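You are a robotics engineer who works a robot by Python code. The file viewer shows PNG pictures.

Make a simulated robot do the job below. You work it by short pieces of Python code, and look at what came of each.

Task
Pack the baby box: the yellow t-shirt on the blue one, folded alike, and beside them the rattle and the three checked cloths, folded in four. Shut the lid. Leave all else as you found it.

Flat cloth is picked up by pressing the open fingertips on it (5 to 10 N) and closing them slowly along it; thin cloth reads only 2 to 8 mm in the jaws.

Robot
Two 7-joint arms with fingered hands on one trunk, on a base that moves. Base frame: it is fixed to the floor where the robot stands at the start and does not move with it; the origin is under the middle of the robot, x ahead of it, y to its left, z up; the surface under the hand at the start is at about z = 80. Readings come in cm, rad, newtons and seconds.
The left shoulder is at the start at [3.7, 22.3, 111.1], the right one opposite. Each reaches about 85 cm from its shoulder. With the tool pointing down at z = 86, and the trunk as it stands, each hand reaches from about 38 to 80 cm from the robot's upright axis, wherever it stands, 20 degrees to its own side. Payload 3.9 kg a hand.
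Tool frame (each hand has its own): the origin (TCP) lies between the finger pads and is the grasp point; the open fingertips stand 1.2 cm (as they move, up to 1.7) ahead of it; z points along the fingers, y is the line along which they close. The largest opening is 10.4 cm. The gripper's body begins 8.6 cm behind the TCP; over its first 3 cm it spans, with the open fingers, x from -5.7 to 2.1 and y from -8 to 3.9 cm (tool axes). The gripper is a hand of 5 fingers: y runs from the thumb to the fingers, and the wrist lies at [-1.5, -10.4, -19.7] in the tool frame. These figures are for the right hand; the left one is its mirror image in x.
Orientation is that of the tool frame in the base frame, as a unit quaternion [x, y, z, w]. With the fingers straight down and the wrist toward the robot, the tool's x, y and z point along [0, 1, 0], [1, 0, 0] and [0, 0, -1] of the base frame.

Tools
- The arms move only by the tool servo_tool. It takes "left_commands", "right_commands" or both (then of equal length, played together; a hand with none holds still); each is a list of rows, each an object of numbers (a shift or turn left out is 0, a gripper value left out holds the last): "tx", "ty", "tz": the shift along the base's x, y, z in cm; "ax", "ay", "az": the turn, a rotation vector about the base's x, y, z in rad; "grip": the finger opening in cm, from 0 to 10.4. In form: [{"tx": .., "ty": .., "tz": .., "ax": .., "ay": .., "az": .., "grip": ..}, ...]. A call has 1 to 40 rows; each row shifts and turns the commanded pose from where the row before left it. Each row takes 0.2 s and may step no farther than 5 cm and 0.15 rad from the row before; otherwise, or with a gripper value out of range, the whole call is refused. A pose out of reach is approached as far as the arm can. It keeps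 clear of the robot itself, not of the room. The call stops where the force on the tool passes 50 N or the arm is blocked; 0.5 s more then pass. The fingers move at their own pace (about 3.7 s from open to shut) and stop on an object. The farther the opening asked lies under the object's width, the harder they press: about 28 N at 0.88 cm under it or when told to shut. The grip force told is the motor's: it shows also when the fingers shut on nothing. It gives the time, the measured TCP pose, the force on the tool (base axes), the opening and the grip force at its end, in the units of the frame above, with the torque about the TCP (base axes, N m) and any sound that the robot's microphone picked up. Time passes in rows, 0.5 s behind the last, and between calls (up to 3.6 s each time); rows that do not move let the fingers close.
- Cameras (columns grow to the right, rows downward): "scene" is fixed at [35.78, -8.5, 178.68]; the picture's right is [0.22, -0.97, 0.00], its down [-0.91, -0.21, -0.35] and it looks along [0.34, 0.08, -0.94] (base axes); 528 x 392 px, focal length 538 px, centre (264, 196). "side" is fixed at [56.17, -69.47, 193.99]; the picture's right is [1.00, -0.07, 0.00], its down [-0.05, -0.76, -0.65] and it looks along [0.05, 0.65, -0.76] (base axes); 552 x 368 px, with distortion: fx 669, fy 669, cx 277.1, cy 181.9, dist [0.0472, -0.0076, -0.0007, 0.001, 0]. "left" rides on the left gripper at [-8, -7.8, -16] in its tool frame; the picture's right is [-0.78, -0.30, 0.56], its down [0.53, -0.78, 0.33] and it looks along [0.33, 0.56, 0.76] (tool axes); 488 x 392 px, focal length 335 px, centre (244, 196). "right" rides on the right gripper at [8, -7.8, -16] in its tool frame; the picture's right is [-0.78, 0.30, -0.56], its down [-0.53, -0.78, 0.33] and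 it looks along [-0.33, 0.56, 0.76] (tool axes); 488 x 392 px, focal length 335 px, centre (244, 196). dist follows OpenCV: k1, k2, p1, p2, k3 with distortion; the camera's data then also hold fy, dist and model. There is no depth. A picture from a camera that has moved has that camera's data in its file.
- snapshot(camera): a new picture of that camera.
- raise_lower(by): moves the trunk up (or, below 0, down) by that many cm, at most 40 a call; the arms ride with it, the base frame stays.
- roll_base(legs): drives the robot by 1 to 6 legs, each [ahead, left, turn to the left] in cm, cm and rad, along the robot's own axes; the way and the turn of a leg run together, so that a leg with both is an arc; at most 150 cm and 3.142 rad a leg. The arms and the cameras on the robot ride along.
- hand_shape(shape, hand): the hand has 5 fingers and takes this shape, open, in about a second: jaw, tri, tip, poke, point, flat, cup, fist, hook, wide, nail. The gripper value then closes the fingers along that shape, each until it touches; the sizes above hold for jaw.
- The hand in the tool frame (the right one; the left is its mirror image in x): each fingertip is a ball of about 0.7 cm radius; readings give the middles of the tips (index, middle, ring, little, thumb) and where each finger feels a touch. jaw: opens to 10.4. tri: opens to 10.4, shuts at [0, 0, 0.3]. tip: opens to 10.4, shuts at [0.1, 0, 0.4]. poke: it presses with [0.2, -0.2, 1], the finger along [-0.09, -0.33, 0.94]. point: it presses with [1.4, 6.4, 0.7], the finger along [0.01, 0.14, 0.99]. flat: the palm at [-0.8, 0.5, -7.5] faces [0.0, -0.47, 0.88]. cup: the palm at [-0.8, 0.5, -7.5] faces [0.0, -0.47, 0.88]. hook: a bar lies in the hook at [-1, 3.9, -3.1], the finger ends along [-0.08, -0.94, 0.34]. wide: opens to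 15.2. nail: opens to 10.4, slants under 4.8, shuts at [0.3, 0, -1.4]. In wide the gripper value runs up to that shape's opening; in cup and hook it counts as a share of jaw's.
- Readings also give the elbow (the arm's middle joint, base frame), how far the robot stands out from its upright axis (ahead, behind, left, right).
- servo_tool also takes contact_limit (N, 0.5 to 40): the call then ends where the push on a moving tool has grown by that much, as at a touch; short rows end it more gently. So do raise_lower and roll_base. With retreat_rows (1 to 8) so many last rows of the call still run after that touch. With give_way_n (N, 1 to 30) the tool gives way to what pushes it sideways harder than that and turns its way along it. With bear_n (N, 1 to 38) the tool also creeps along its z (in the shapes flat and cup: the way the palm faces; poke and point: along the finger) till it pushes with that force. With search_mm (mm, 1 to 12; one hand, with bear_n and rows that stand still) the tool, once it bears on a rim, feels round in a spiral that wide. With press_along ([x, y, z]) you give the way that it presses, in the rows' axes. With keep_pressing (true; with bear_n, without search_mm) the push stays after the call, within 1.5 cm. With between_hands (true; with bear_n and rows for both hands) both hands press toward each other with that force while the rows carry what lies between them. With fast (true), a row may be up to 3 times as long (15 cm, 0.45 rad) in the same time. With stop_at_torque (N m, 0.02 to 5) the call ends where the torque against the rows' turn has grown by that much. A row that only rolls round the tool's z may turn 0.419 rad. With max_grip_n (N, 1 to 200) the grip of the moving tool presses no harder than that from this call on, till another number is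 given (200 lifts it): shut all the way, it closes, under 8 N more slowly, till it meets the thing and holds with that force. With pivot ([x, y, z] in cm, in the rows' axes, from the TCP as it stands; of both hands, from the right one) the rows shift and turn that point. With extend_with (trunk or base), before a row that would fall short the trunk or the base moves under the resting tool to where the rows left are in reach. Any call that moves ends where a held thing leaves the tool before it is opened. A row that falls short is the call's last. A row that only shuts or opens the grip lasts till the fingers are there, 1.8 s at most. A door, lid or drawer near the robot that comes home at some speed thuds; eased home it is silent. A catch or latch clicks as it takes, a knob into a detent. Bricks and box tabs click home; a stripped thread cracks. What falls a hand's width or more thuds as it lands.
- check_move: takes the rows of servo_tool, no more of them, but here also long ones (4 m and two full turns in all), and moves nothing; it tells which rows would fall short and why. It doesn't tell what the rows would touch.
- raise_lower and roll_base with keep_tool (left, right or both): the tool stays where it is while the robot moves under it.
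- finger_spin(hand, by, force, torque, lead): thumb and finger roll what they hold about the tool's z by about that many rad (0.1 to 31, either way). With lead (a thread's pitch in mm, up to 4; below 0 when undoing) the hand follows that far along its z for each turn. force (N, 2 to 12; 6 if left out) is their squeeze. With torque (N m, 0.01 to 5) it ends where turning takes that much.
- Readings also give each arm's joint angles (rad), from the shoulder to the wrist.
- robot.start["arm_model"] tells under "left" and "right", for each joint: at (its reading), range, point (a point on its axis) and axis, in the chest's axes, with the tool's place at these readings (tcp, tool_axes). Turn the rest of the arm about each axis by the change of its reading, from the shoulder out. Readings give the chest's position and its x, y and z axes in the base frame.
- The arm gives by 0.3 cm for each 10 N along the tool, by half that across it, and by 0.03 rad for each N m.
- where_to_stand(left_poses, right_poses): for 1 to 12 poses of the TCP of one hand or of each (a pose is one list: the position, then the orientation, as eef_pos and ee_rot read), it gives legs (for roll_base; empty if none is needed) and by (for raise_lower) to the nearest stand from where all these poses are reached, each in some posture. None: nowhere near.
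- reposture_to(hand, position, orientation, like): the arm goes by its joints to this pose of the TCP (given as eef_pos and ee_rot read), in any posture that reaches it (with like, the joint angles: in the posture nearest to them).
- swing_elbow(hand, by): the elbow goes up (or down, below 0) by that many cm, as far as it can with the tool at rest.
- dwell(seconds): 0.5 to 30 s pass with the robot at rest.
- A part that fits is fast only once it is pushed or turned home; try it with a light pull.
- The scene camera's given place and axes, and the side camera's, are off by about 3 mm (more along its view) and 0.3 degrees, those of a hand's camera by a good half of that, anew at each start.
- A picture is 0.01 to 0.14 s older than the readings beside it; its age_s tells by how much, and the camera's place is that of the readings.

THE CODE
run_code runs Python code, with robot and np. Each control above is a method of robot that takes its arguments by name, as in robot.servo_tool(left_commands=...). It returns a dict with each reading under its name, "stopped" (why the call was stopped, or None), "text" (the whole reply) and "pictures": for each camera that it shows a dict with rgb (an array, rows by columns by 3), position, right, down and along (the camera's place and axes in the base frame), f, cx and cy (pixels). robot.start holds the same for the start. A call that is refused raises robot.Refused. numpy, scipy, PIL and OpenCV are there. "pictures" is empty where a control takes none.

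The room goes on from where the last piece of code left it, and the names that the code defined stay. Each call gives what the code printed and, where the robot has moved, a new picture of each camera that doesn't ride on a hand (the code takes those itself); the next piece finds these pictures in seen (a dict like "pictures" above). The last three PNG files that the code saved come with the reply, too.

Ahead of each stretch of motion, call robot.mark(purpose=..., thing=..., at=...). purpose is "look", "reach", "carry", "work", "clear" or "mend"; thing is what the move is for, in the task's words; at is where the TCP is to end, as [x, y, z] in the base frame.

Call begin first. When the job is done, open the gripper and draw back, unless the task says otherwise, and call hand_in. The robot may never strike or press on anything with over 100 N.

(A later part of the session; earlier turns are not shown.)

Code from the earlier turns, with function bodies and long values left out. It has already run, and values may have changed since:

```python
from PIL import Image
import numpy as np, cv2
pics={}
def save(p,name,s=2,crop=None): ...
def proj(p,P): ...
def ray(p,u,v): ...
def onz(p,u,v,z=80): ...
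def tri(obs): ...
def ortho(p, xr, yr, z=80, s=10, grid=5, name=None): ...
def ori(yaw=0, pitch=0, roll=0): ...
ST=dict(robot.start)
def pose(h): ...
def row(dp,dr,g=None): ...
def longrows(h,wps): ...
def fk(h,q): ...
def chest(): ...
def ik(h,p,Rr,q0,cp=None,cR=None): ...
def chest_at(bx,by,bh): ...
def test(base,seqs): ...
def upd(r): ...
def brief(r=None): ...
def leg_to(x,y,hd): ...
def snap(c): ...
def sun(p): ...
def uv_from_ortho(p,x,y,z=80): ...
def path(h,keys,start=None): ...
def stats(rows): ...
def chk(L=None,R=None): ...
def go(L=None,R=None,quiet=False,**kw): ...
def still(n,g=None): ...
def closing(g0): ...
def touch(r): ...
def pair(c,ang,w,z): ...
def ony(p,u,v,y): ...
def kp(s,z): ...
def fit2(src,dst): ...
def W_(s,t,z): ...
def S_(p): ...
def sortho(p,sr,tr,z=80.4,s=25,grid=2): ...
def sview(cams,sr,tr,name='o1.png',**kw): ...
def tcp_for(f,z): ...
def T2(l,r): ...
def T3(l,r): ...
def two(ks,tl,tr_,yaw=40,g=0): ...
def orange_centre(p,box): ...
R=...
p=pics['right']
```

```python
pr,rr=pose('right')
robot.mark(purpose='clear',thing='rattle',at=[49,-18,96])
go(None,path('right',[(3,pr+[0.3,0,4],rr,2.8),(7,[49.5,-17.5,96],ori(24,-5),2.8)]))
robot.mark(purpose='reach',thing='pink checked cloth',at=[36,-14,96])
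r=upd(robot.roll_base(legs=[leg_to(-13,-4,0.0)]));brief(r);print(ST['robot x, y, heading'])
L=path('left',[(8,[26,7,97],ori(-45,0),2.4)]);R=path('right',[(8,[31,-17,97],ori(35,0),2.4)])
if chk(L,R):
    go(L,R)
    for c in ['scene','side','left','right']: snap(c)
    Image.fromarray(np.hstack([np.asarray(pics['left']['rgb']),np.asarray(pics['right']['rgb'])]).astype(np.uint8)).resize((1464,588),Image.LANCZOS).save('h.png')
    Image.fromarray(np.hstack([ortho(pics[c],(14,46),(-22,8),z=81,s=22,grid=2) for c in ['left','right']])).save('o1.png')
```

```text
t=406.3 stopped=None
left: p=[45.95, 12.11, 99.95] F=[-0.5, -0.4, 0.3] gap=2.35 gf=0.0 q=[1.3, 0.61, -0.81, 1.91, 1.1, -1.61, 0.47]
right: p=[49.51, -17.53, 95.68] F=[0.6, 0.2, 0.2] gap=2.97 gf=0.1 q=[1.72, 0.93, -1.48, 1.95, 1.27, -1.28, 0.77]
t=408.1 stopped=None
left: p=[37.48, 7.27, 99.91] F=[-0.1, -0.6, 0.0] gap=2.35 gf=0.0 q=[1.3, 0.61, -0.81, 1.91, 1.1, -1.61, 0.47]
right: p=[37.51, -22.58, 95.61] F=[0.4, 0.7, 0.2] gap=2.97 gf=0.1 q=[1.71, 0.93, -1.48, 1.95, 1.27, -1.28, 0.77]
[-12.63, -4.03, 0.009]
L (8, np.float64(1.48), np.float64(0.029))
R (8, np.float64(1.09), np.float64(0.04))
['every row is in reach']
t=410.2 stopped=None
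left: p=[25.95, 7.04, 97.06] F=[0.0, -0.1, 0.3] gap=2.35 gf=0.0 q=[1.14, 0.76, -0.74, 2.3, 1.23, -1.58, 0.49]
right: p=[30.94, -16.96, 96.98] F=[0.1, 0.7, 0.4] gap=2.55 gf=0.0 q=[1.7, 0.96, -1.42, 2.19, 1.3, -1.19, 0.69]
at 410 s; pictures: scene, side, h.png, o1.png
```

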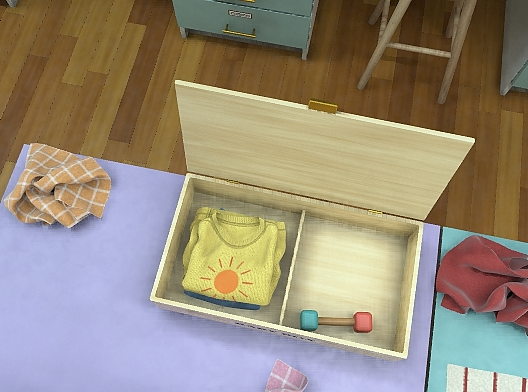

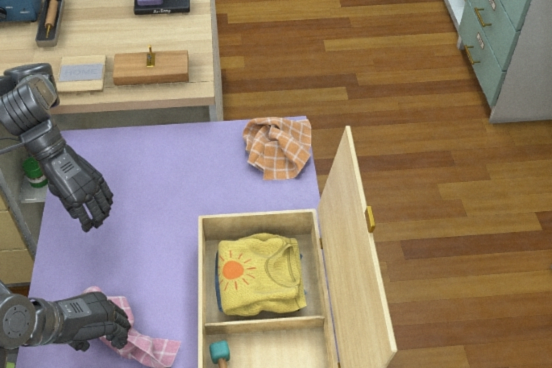

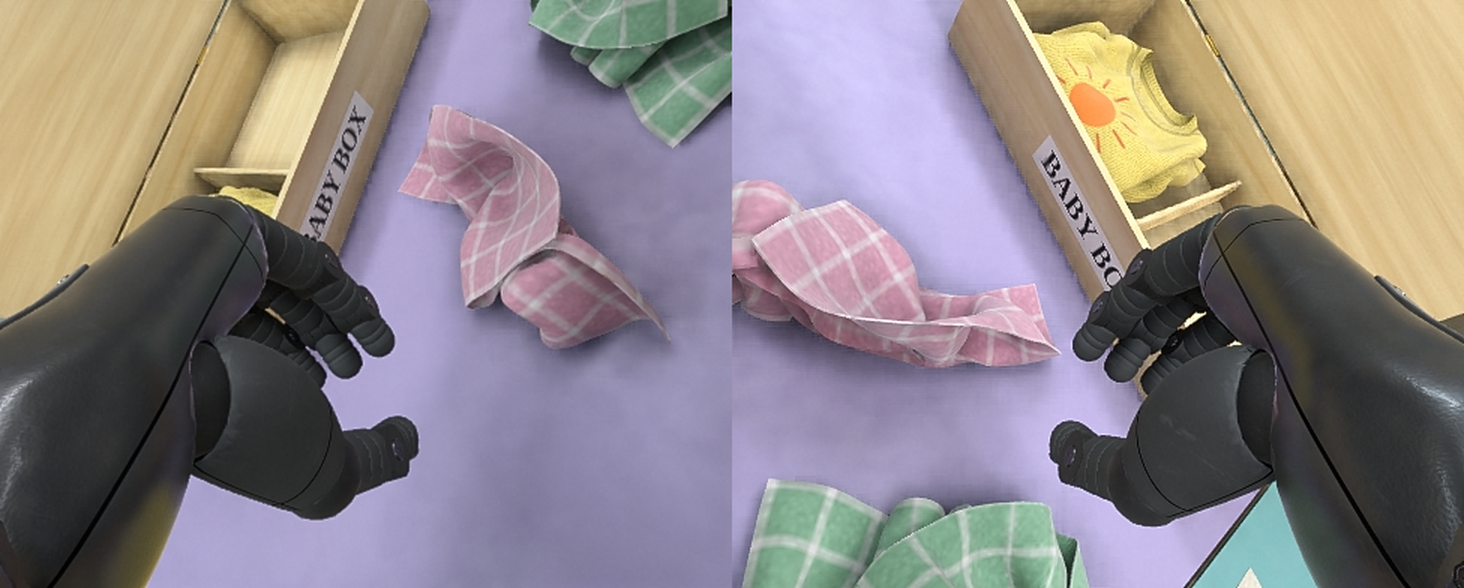

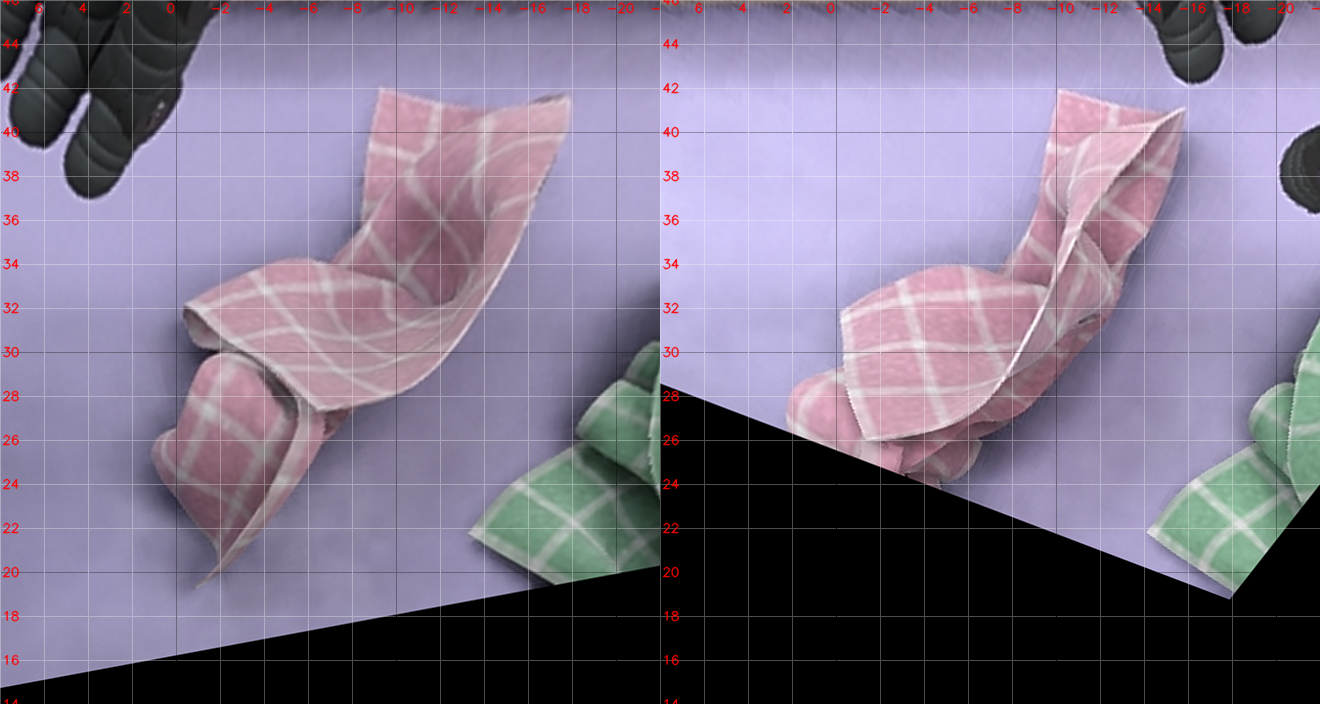

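```python
save(pics['left'],'l.png',6,(255,55,460,245));save(pics['right'],'r.png',6,(0,105,235,260))
B,e=tri([(pics['left'],558/1.5,238/1.5),(pics['right'],(752-732)/1.5,240/1.5)]);print('B',B.round(1),e)
A_,e=tri([(pics['left'],399/1.5,191/1.5),(pics['right'],(1035-732)/1.5,284/1.5)]);print('A',A_.round(1),e)
F,e=tri([(pics['left'],446/1.5,105/1.5),(pics['right'],(1059-732)/1.5,353/1.5)]);print('F',F.round(1),e)
K,e=tri([(pics['left'],468/1.5,306/1.5),(pics['right'],(843-732)/1.5,201/1.5)]);print('K',K.round(1),e)
```

```text
B [24.9 -3.9 87. ] [array([-0.2,  0. ]), array([-0.3,  0.1])]
A [ 42.9 -10.   79.7] [array([0.6, 0.1]), array([ 0.5, -0.4])]
F [ 38.5 -15.7  83.9] [array([-3.7, -0.5]), array([-3.6,  2.7])]
K [31.7 -0.4 81.4] [array([1.2, 0.1]), array([ 1.1, -0.7])]
at 410 s; pictures: l.png, r.png
```

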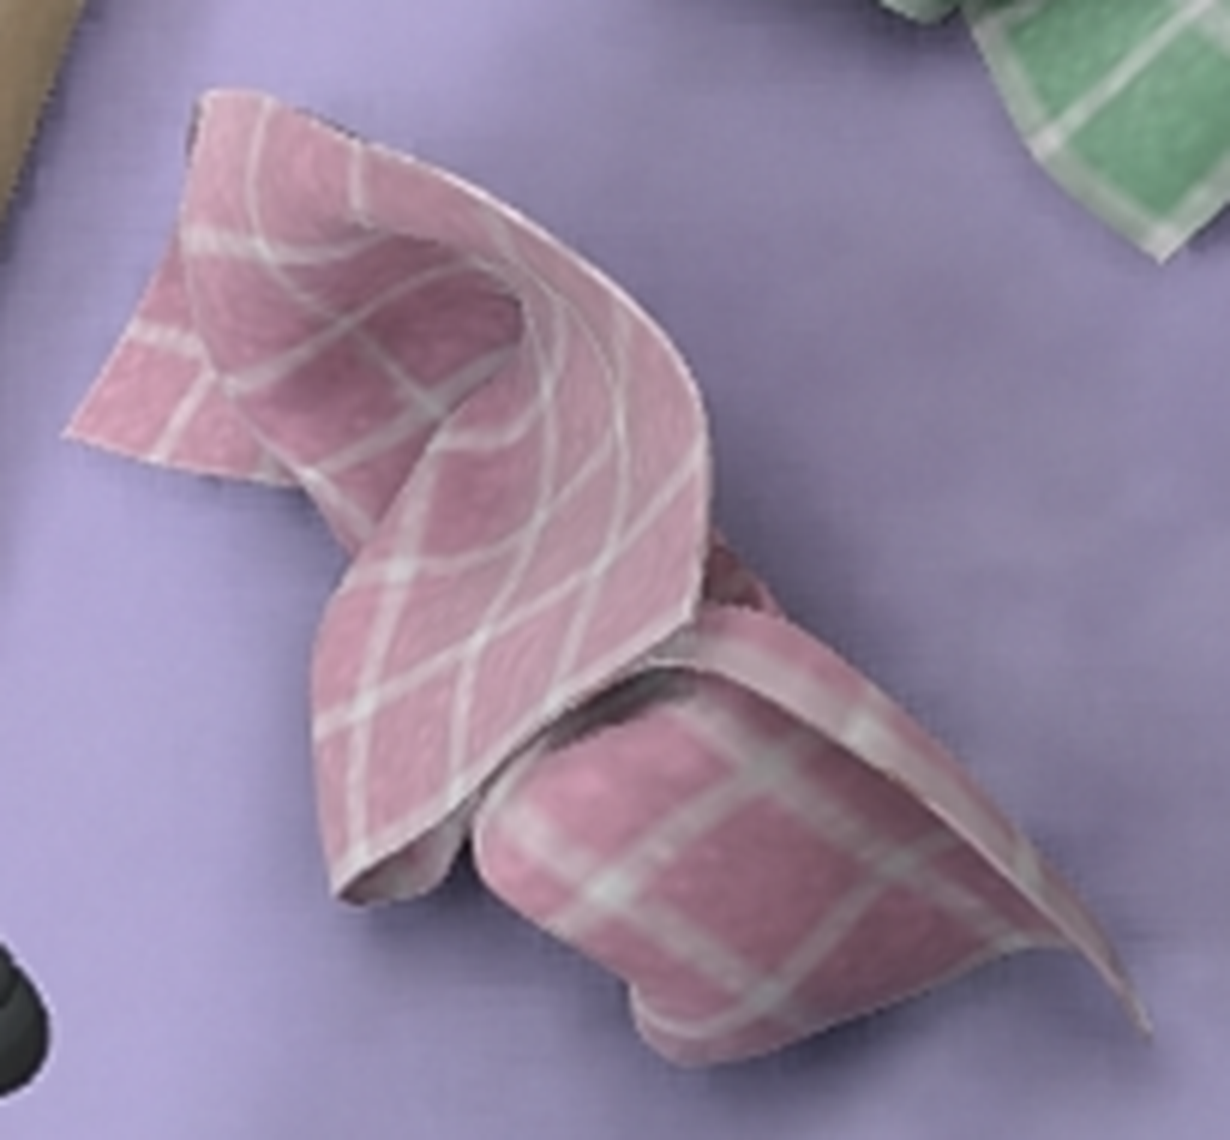

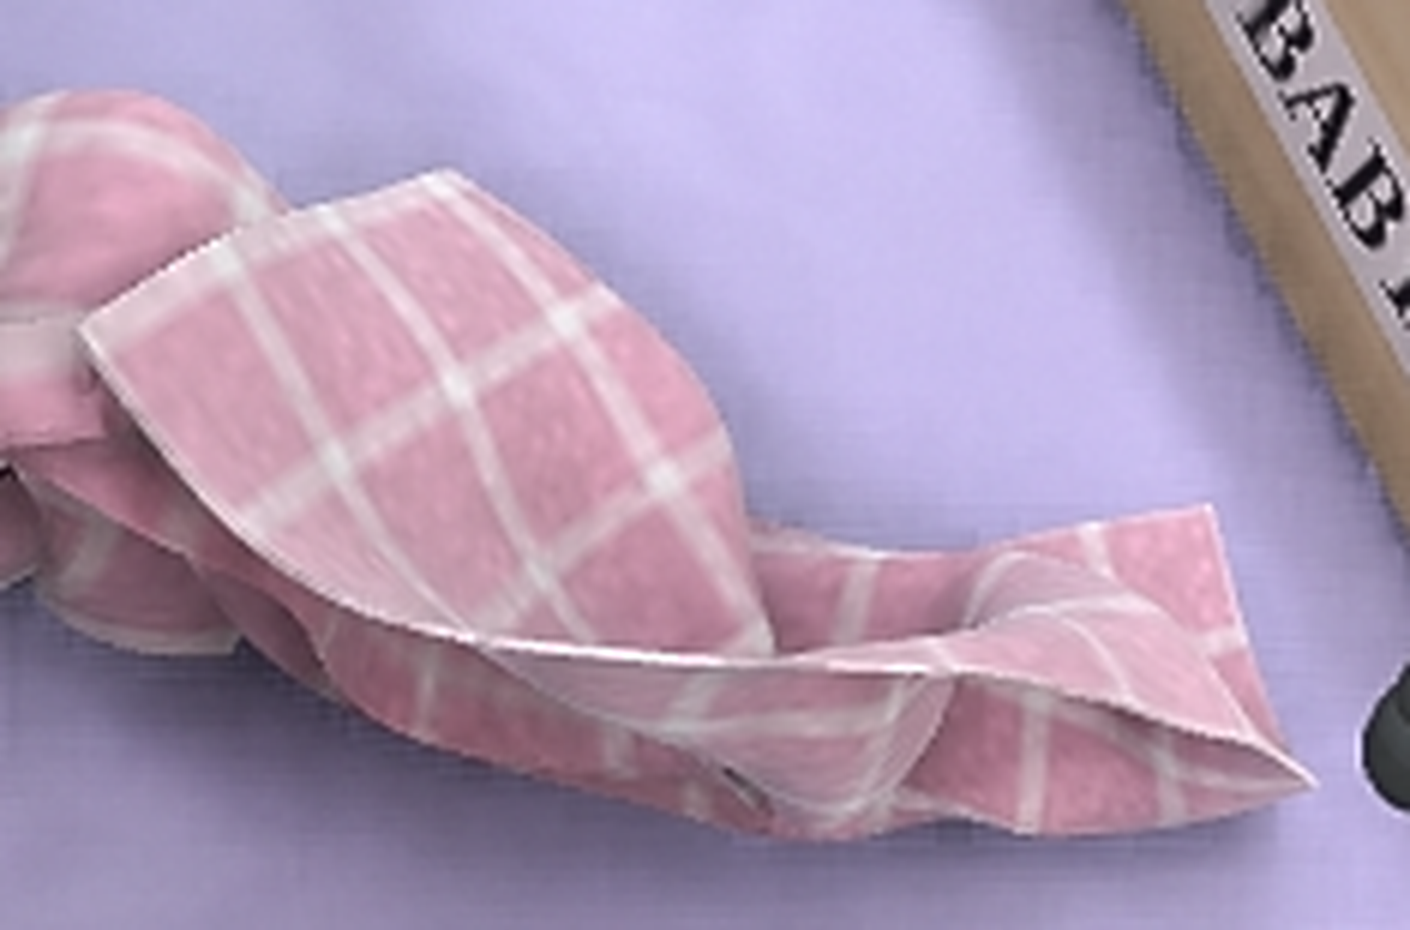

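```python
def zl(x,y,o=(255,55),s=6): return o[0]+x/s,o[1]+y/s
def zr(x,y,o=(0,105),s=6): return o[0]+x/s,o[1]+y/s
for n,a,b in [('B',(695,622),(80,327)),('x11',(600,570),(335,465)),('e1',(703,452),(235,520)),('k1',(560,695),(222,245)),('x21',(482,638),(457,388)),('x12',(620,435),(445,610)),('ridge',(720,612),(60,350))]:
    X,e=tri([(pics['left'],*zl(*a)),(pics['right'],*zr(*b))]);print(n,X.round(1),e)
print(tri([(pics['left'],*zl(1150,1035)),(pics['side'],61,305)]))
```

```text
B [24.9 -3.9 87. ] [array([0.3, 0. ]), array([ 0.2, -0.1])]
x11 [27.4 -5.6 84.7] [array([1.4, 0. ]), array([ 1.3, -0.9])]
e1 [25.5 -6.6 86.8] [array([ 0.9, -0. ]), array([ 0.9, -0.6])]
k1 [26.9 -2.9 86.1] [array([-0.1, -0. ]), array([-0.1,  0.1])]
x21 [29.6 -4.7 83.6] [array([0.8, 0. ]), array([ 0.7, -0.5])]
x12 [27.8 -7.9 84.7] [array([ 1.2, -0. ]), array([ 1.1, -0.8])]
ridge [24.6 -4.1 87. ] [array([0.3, 0. ]), array([ 0.3, -0.1])]
(array([19.3588855 , -0.80309384, 81.02188984]), [array([-1.7,  0.4]), array([-0.6,  0.3])])
at 410 s; pictures: none, as the robot has not moved
```

```python
G=np.array([26.3,-4.7,85.7])
L=path('left',[(6,G+[-1,1,6.5],ori(-12,8),3.4),(10,G,ori(-5,12),3.4)])
R=path('right',[(8,[36,-23,97],ori(40,0),2.4),(10,[36,-23,97],ori(40,0),2.4)])
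if chk(L,R):
    robot.mark(purpose='reach',thing='pink checked cloth (corner)',at=G.round(1).tolist())
    go(L,R);print(ST['left_elbow'])
    for c in ['left','right']: snap(c)
    Image.fromarray(np.hstack([np.asarray(pics['left']['rgb']),np.asarray(pics['right']['rgb'])]).astype(np.uint8)).resize((1464,588),Image.LANCZOS).save('h.png')
```

```text
L (10, np.float64(2.67), np.float64(0.099))
R (10, np.float64(1.7), np.float64(0.012))
['every row is in reach']
t=413.2 stopped=None
left: p=[26.29, -4.75, 85.69] F=[-0.1, -0.2, 0.1] gap=3.32 gf=0.0 q=[1.19, 0.32, -1.5, 2.26, 0.29, -1.86, 1.54]
right: p=[36.0, -23.01, 96.98] F=[0.7, 0.6, 0.3] gap=2.55 gf=0.0 q=[1.68, 1.05, -1.42, 1.97, 1.48, -1.09, 0.26]
[19.0, 27.1, 97.3]
at 413 s; pictures: scene, side, h.png
```

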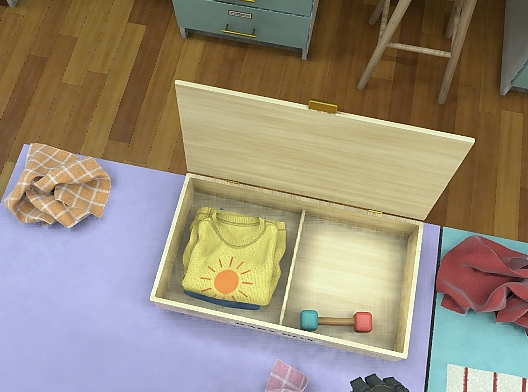

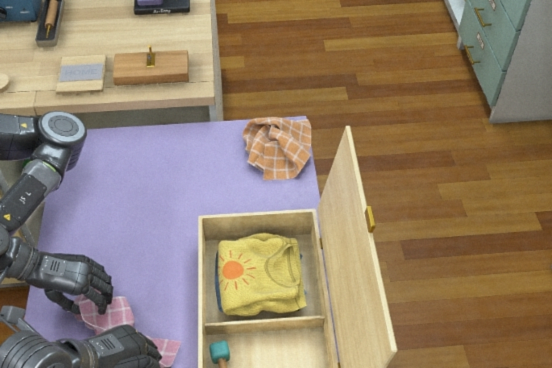

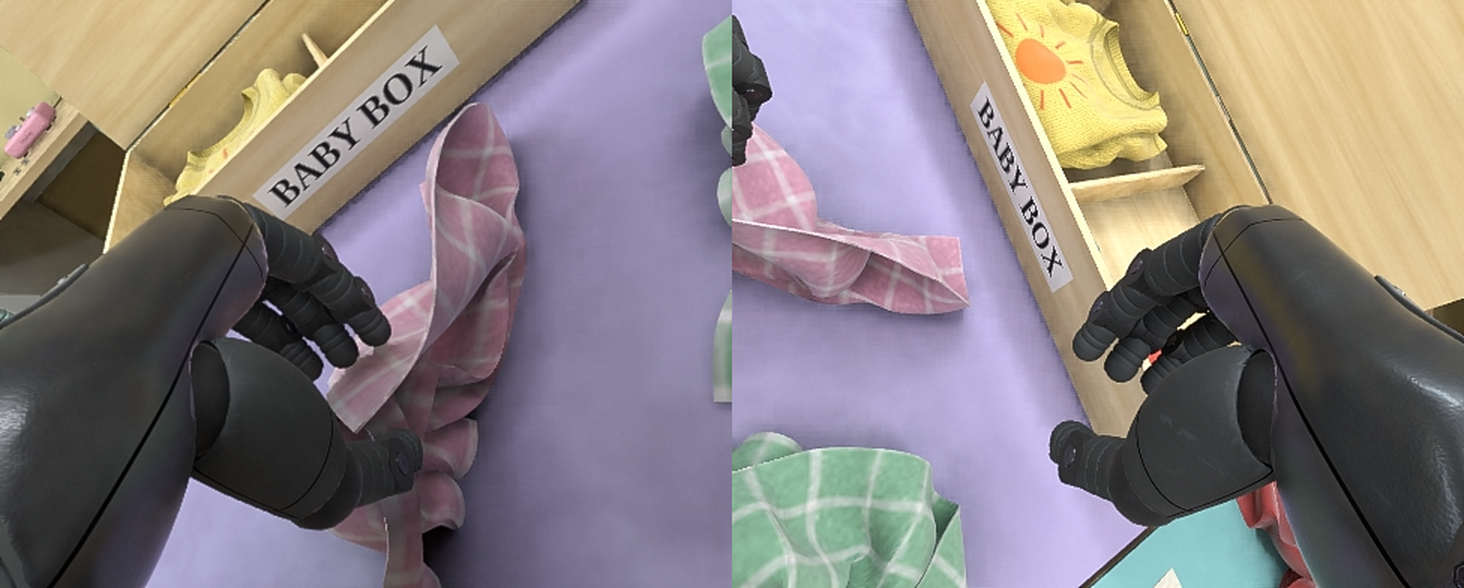

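```python
go(closing(3.4),max_grip_n=15)
L=path('left',[(4,[27,-2.5,92],ori(-8,8),0),(9,[31,7,98],ori(-15,3),0),(13,[35,14,97],ori(-20,0),0)])
if chk(L):
    robot.mark(purpose='work',thing='pink checked cloth (spread)',at=[35,14,97])
    go(L)
    for c in ['scene','side','left','right']: snap(c)
    Image.fromarray(np.hstack([np.asarray(pics['left']['rgb']),np.asarray(pics['right']['rgb'])]).astype(np.uint8)).resize((1464,588),Image.LANCZOS).save('h.png')
    save(pics['side'],'side.png',4,(20,140,240,368))
```

```text
t=415.7 stopped=None
left: p=[26.29, -4.75, 85.69] F=[-0.1, -0.1, 0.1] gap=0.88 gf=15.7 q=[1.19, 0.32, -1.5, 2.26, 0.29, -1.86, 1.54]
right: p=[35.99, -23.01, 96.97] F=[0.7, 0.8, 0.3] gap=2.55 gf=0.1 q=[1.68, 1.05, -1.42, 1.97, 1.48, -1.09, 0.26]
L (13, np.float64(2.76), np.float64(0.03))
['every row is in reach']
t=419.0 stopped=None
left: p=[35.07, 14.08, 97.01] F=[-0.4, -0.3, -0.2] gap=0.77 gf=15.3 q=[1.35, 0.92, -1.0, 2.08, 1.13, -1.44, 0.7]
right: p=[36.0, -22.94, 96.98] F=[0.3, 0.4, 0.5] gap=2.55 gf=0.1 q=[1.68, 1.05, -1.42, 1.97, 1.48, -1.09, 0.26]
at 420 s; pictures: scene, side, h.png, side.png
```

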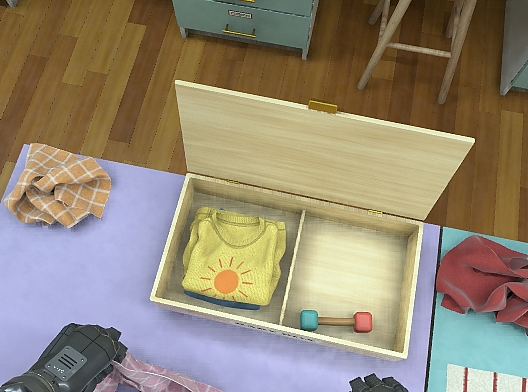

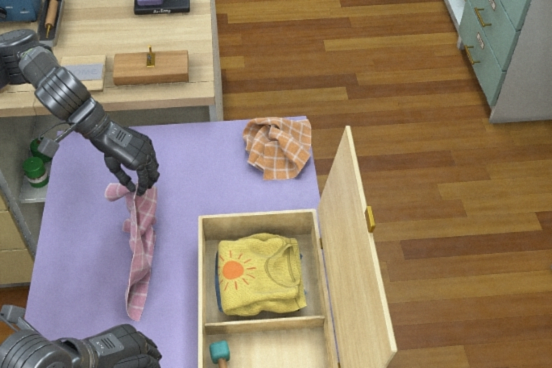

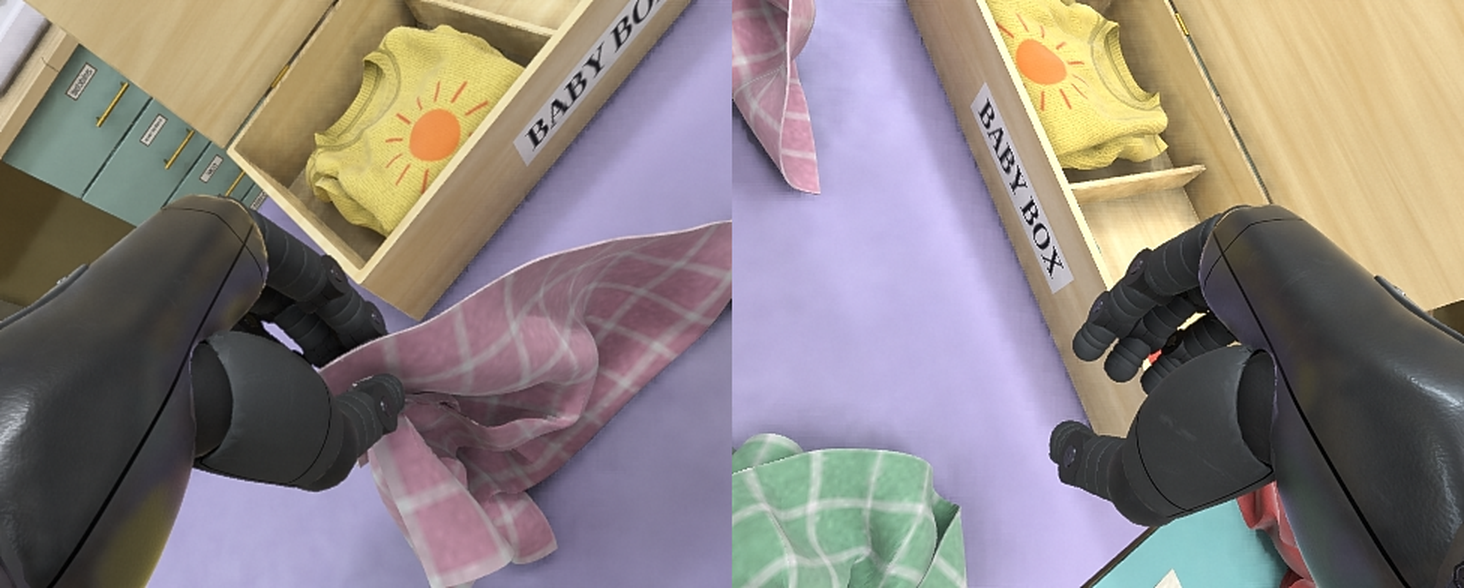

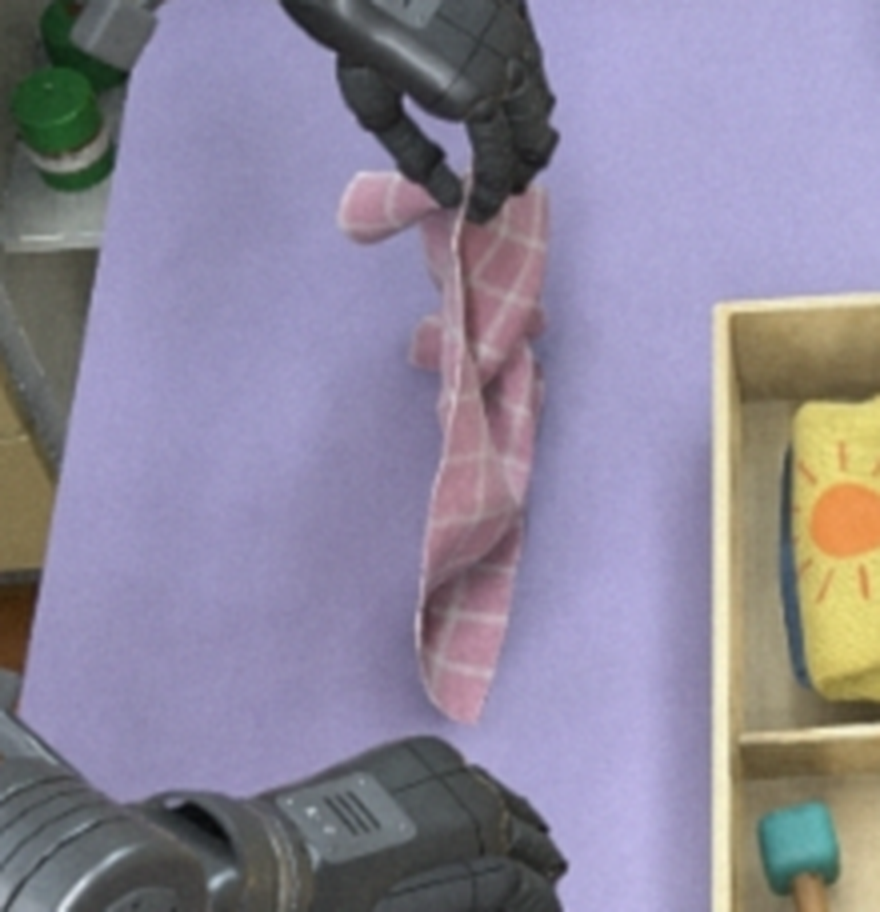

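```python
print(tri([(pics['right'],58.7,128.7),(pics['side'],138.7,320.5)]))
print(tri([(pics['right'],38.7,124.7),(pics['side'],130,316.5)]))
R=path('right',[(8,[35.5,-8,90],ori(75,0),2.4)])
if chk(None,R):
    robot.mark(purpose='reach',thing='pink checked cloth (second corner)',at=[35.5,-3,81.4])
    go(None,R)
    for c in ['side','left','right']: snap(c)
    save(pics['right'],'r.png',2)
    Image.fromarray(np.hstack([ortho(pics[c],(26,44),(-10,8),z=80.3,s=30,grid=1) for c in ['right','side']])).save('o1.png')
```

```text
(array([34.37325642, -5.10760932, 80.52000772]), [array([-0.2, -2. ]), array([-0.1,  1. ])])
(array([32.75688613, -4.52389959, 80.91472421]), [array([-0.5, -3.7]), array([-0.1,  1.8])])
R (8, np.float64(2.06), np.float64(0.076))
['every row is in reach']
t=422.1 stopped=None
left: p=[35.06, 14.13, 97.0] F=[-0.3, -0.4, -0.1] gap=0.77 gf=14.7 q=[1.35, 0.92, -1.0, 2.09, 1.12, -1.45, 0.71]
right: p=[35.59, -8.0, 90.06] F=[0.8, 0.3, 0.6] gap=2.55 gf=0.1 q=[1.53, 0.65, -1.45, 1.74, 1.63, -1.01, -0.26]
at 422 s; pictures: scene, side, r.png, o1.png
```

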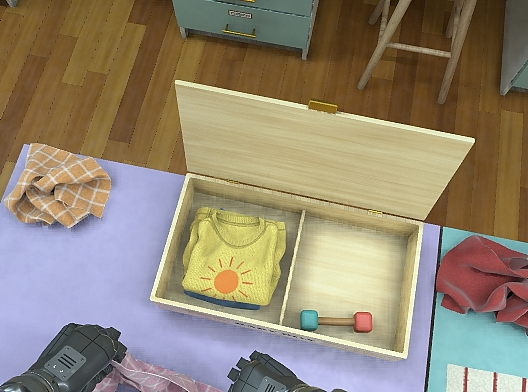

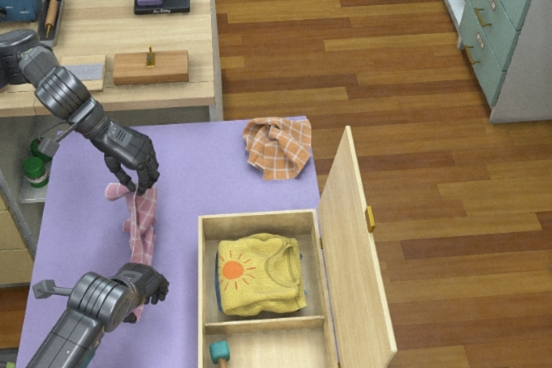

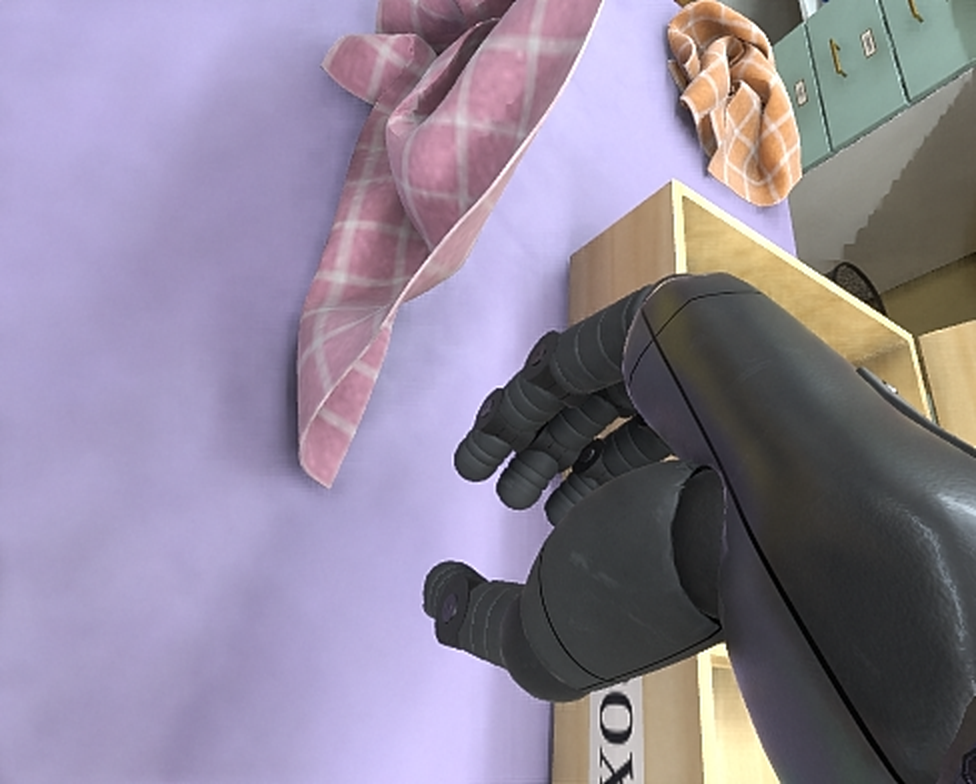

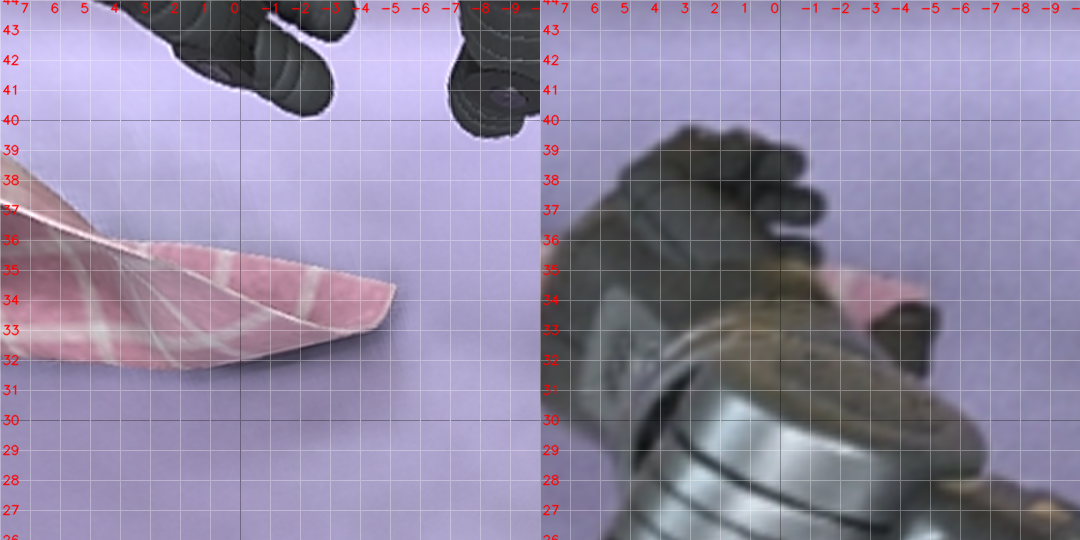

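```python
G=np.array([34.3,-3.7,81.9])
go(None,path('right',[(3,[34.6,-4.3,84.5],ori(80,0),2.4),(6,G,ori(80,0),2.4)]))
go(None,still(4),bear_n=6)
go(None,closing(2.4),bear_n=6,max_grip_n=15)
for c in ['side','left','right']: snap(c)
Image.fromarray(np.hstack([np.asarray(pics['left']['rgb']),np.asarray(pics['right']['rgb'])]).astype(np.uint8)).resize((1464,588),Image.LANCZOS).save('h.png')
```

```text
t=423.8 stopped=None
left: p=[35.05, 14.17, 96.99] F=[-0.3, -0.3, 0.2] gap=0.77 gf=15.6 q=[1.35, 0.92, -1.0, 2.09, 1.13, -1.45, 0.71]
right: p=[34.25, -3.71, 81.84] F=[0.5, 1.2, 0.8] gap=2.55 gf=0.1 q=[1.41, 0.53, -1.53, 1.66, 1.54, -0.88, -0.33]
t=424.9 stopped=None
left: p=[35.03, 14.16, 97.01] F=[-0.2, -0.3, 0.1] gap=0.77 gf=15.3 q=[1.35, 0.92, -1.0, 2.09, 1.13, -1.45, 0.71]
right: p=[34.23, -3.67, 81.26] F=[0.5, 0.7, 3.0] gap=2.55 gf=0.1 q=[1.4, 0.53, -1.53, 1.66, 1.53, -0.87, -0.33]
t=427.4 stopped=None
left: p=[35.02, 14.15, 97.0] F=[-0.4, -0.3, 0.2] gap=0.77 gf=15.0 q=[1.35, 0.92, -1.0, 2.09, 1.13, -1.45, 0.71]
right: p=[34.28, -3.65, 81.21] F=[-0.1, 1.0, 6.3] gap=0.77 gf=14.7 q=[1.39, 0.53, -1.53, 1.66, 1.53, -0.87, -0.34]
at 428 s; pictures: scene, side, h.png
```

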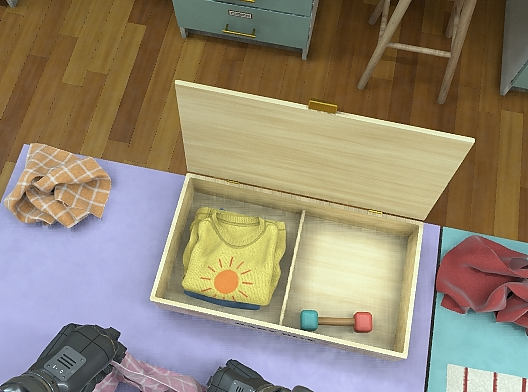

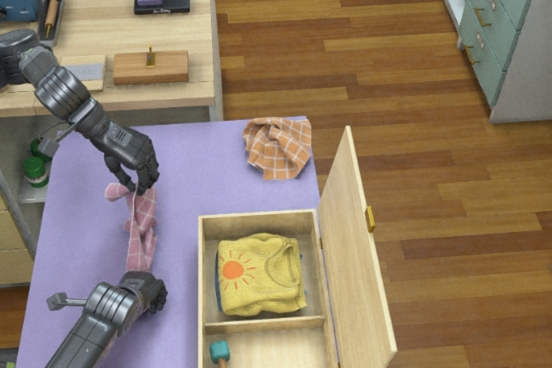

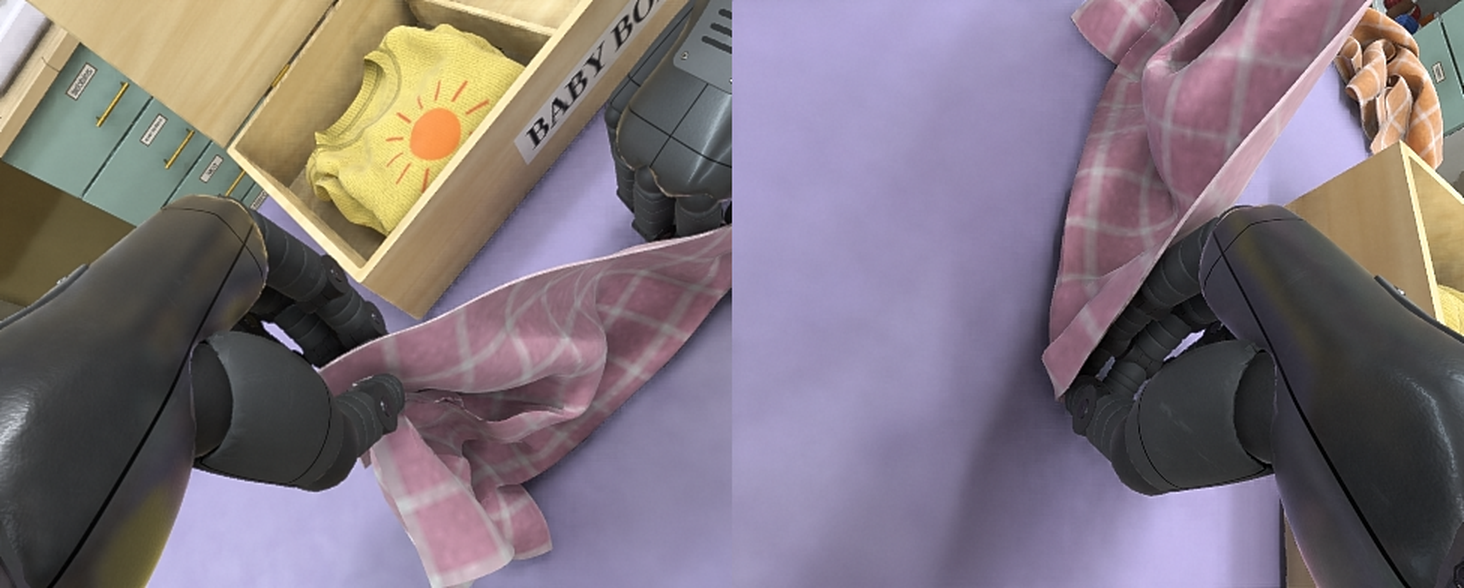

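```python
R=path('right',[(3,[34.3,-5,85.5],ori(78,0),0),(8,[34.5,-8.5,99],ori(62,0),0),(12,[35,-7,110],ori(52,0),0),(16,[35,-4,117],ori(45,0),0)])
L=path('left',[(3,[35,14.3,97.3],ori(-20,0),0),(8,[35,13.5,97],ori(-18,0,-10),0),(12,[35,10,95.5],ori(-14,0,-27),0),(16,[35,4.5,95],ori(-10,0,-42),0)])
if chk(L,R):
    robot.mark(purpose='mend',thing='pink checked cloth (drop the caught fold)',at=[35,-4,117])
    go(L,R);print(ST['left_elbow'])
    go(still(1,3.5)+still(3,3.5))
    for c in ['scene','side','left','right']: snap(c)
    Image.fromarray(np.hstack([np.asarray(pics['left']['rgb']),np.asarray(pics['right']['rgb'])]).astype(np.uint8)).resize((1464,588),Image.LANCZOS).save('h.png')
    save(pics['side'],'side.png',4,(20,140,240,368))
```

```text
L (16, np.float64(1.57), np.float64(0.076))
R (16, np.float64(3.06), np.float64(0.056))
['every row is in reach']
t=431.9 stopped=None
left: p=[35.1, 4.38, 94.97] F=[0.0, 0.0, 0.1] gap=0.66 gf=15.4 q=[1.02, 0.88, -0.86, 2.04, 1.23, -0.97, 1.05]
right: p=[35.03, -4.04, 116.66] F=[1.0, 0.9, 0.2] gap=0.64 gf=15.0 q=[2.07, 0.45, -1.32, 1.59, 1.68, -1.39, 0.46]
[9.0, 42.6, 99.3]
t=433.6 stopped=None
left: p=[35.11, 4.39, 94.97] F=[0.2, 0.0, 0.1] gap=3.54 gf=0.1 q=[1.02, 0.88, -0.86, 2.04, 1.23, -0.97, 1.05]
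right: p=[35.04, -4.05, 116.66] F=[1.0, 0.8, 0.3] gap=0.64 gf=15.2 q=[2.07, 0.45, -1.32, 1.59, 1.68, -1.39, 0.46]
at 435 s; pictures: scene, side, h.png, side.png
```

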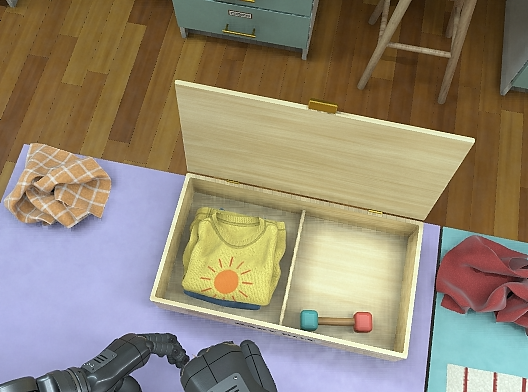

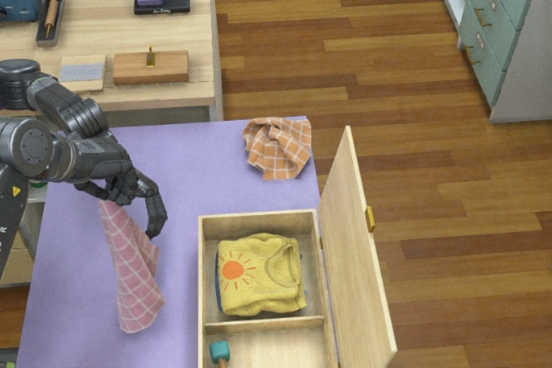

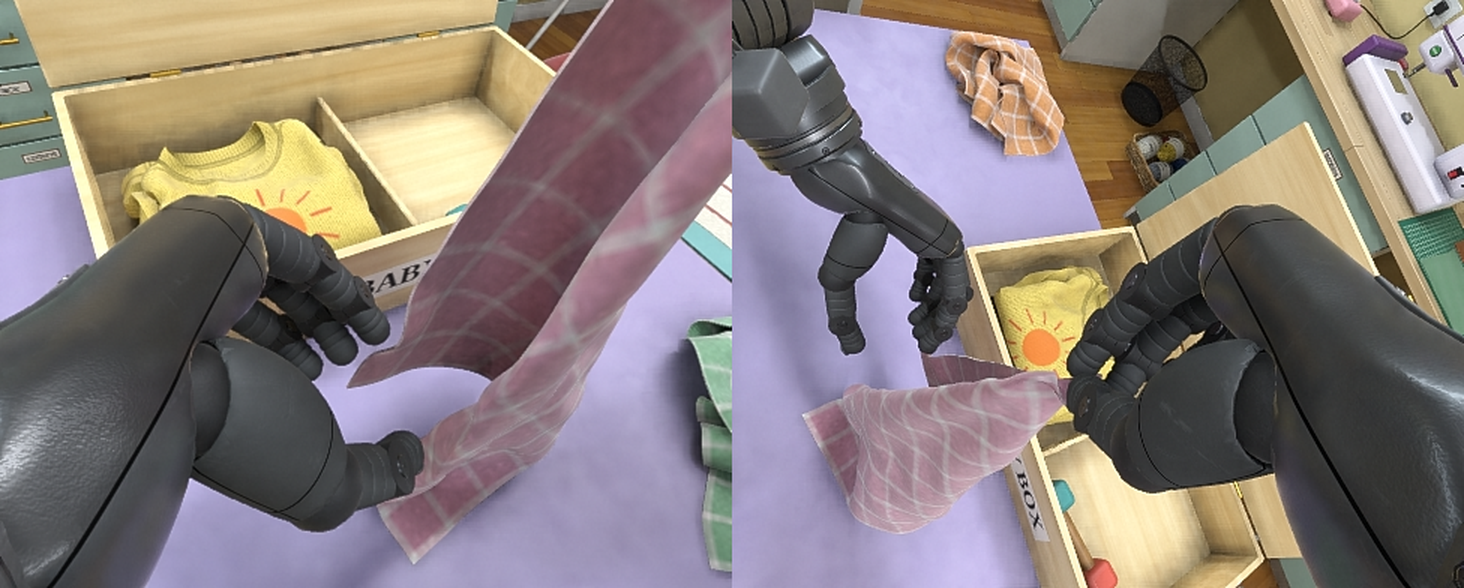

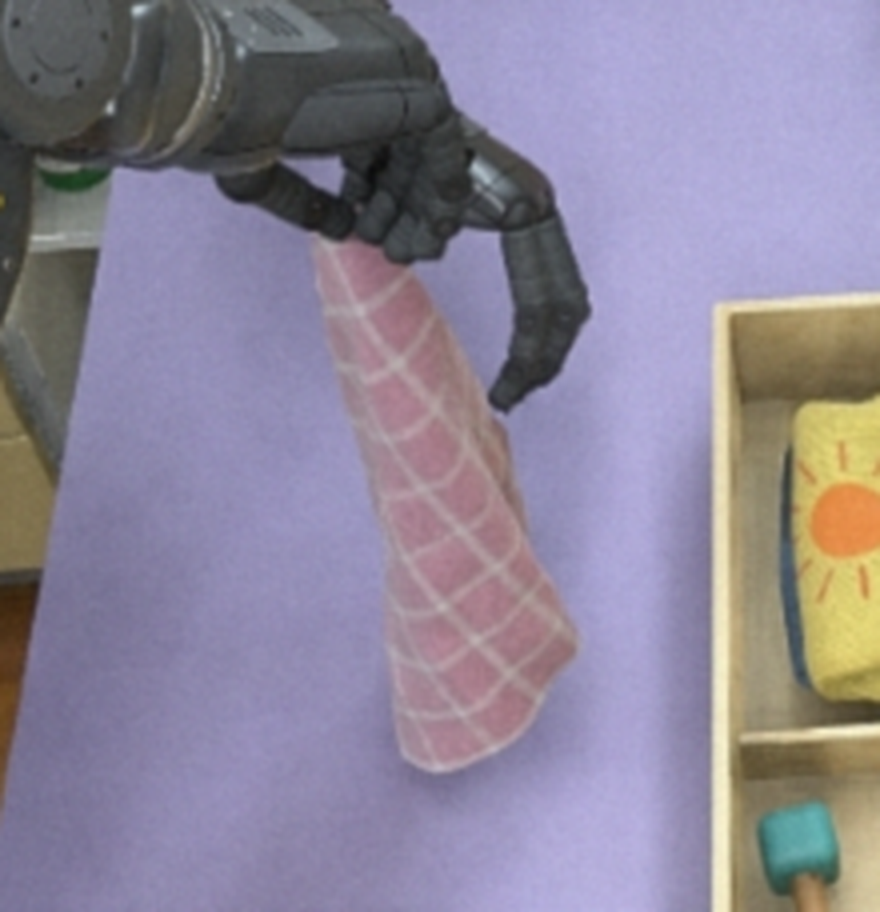

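```python
save(pics['left'],'l.png',6,(200,130,400,310));save(pics['right'],'r.png',8,(100,200,230,290))
B,e=tri([(pics['left'],231.3,257.3),(pics['right'],126.7,236.7)]);print('B',B.round(1),e)
pl,rl=pose('left');print(rl.inv().apply(B-pl).round(1))
```

```text
B [39.1  3.4 87.7] [array([-1.7, -2.7]), array([-1.8,  0.9])]
[4.6 4.  5.6]
at 435 s; pictures: l.png, r.png
```

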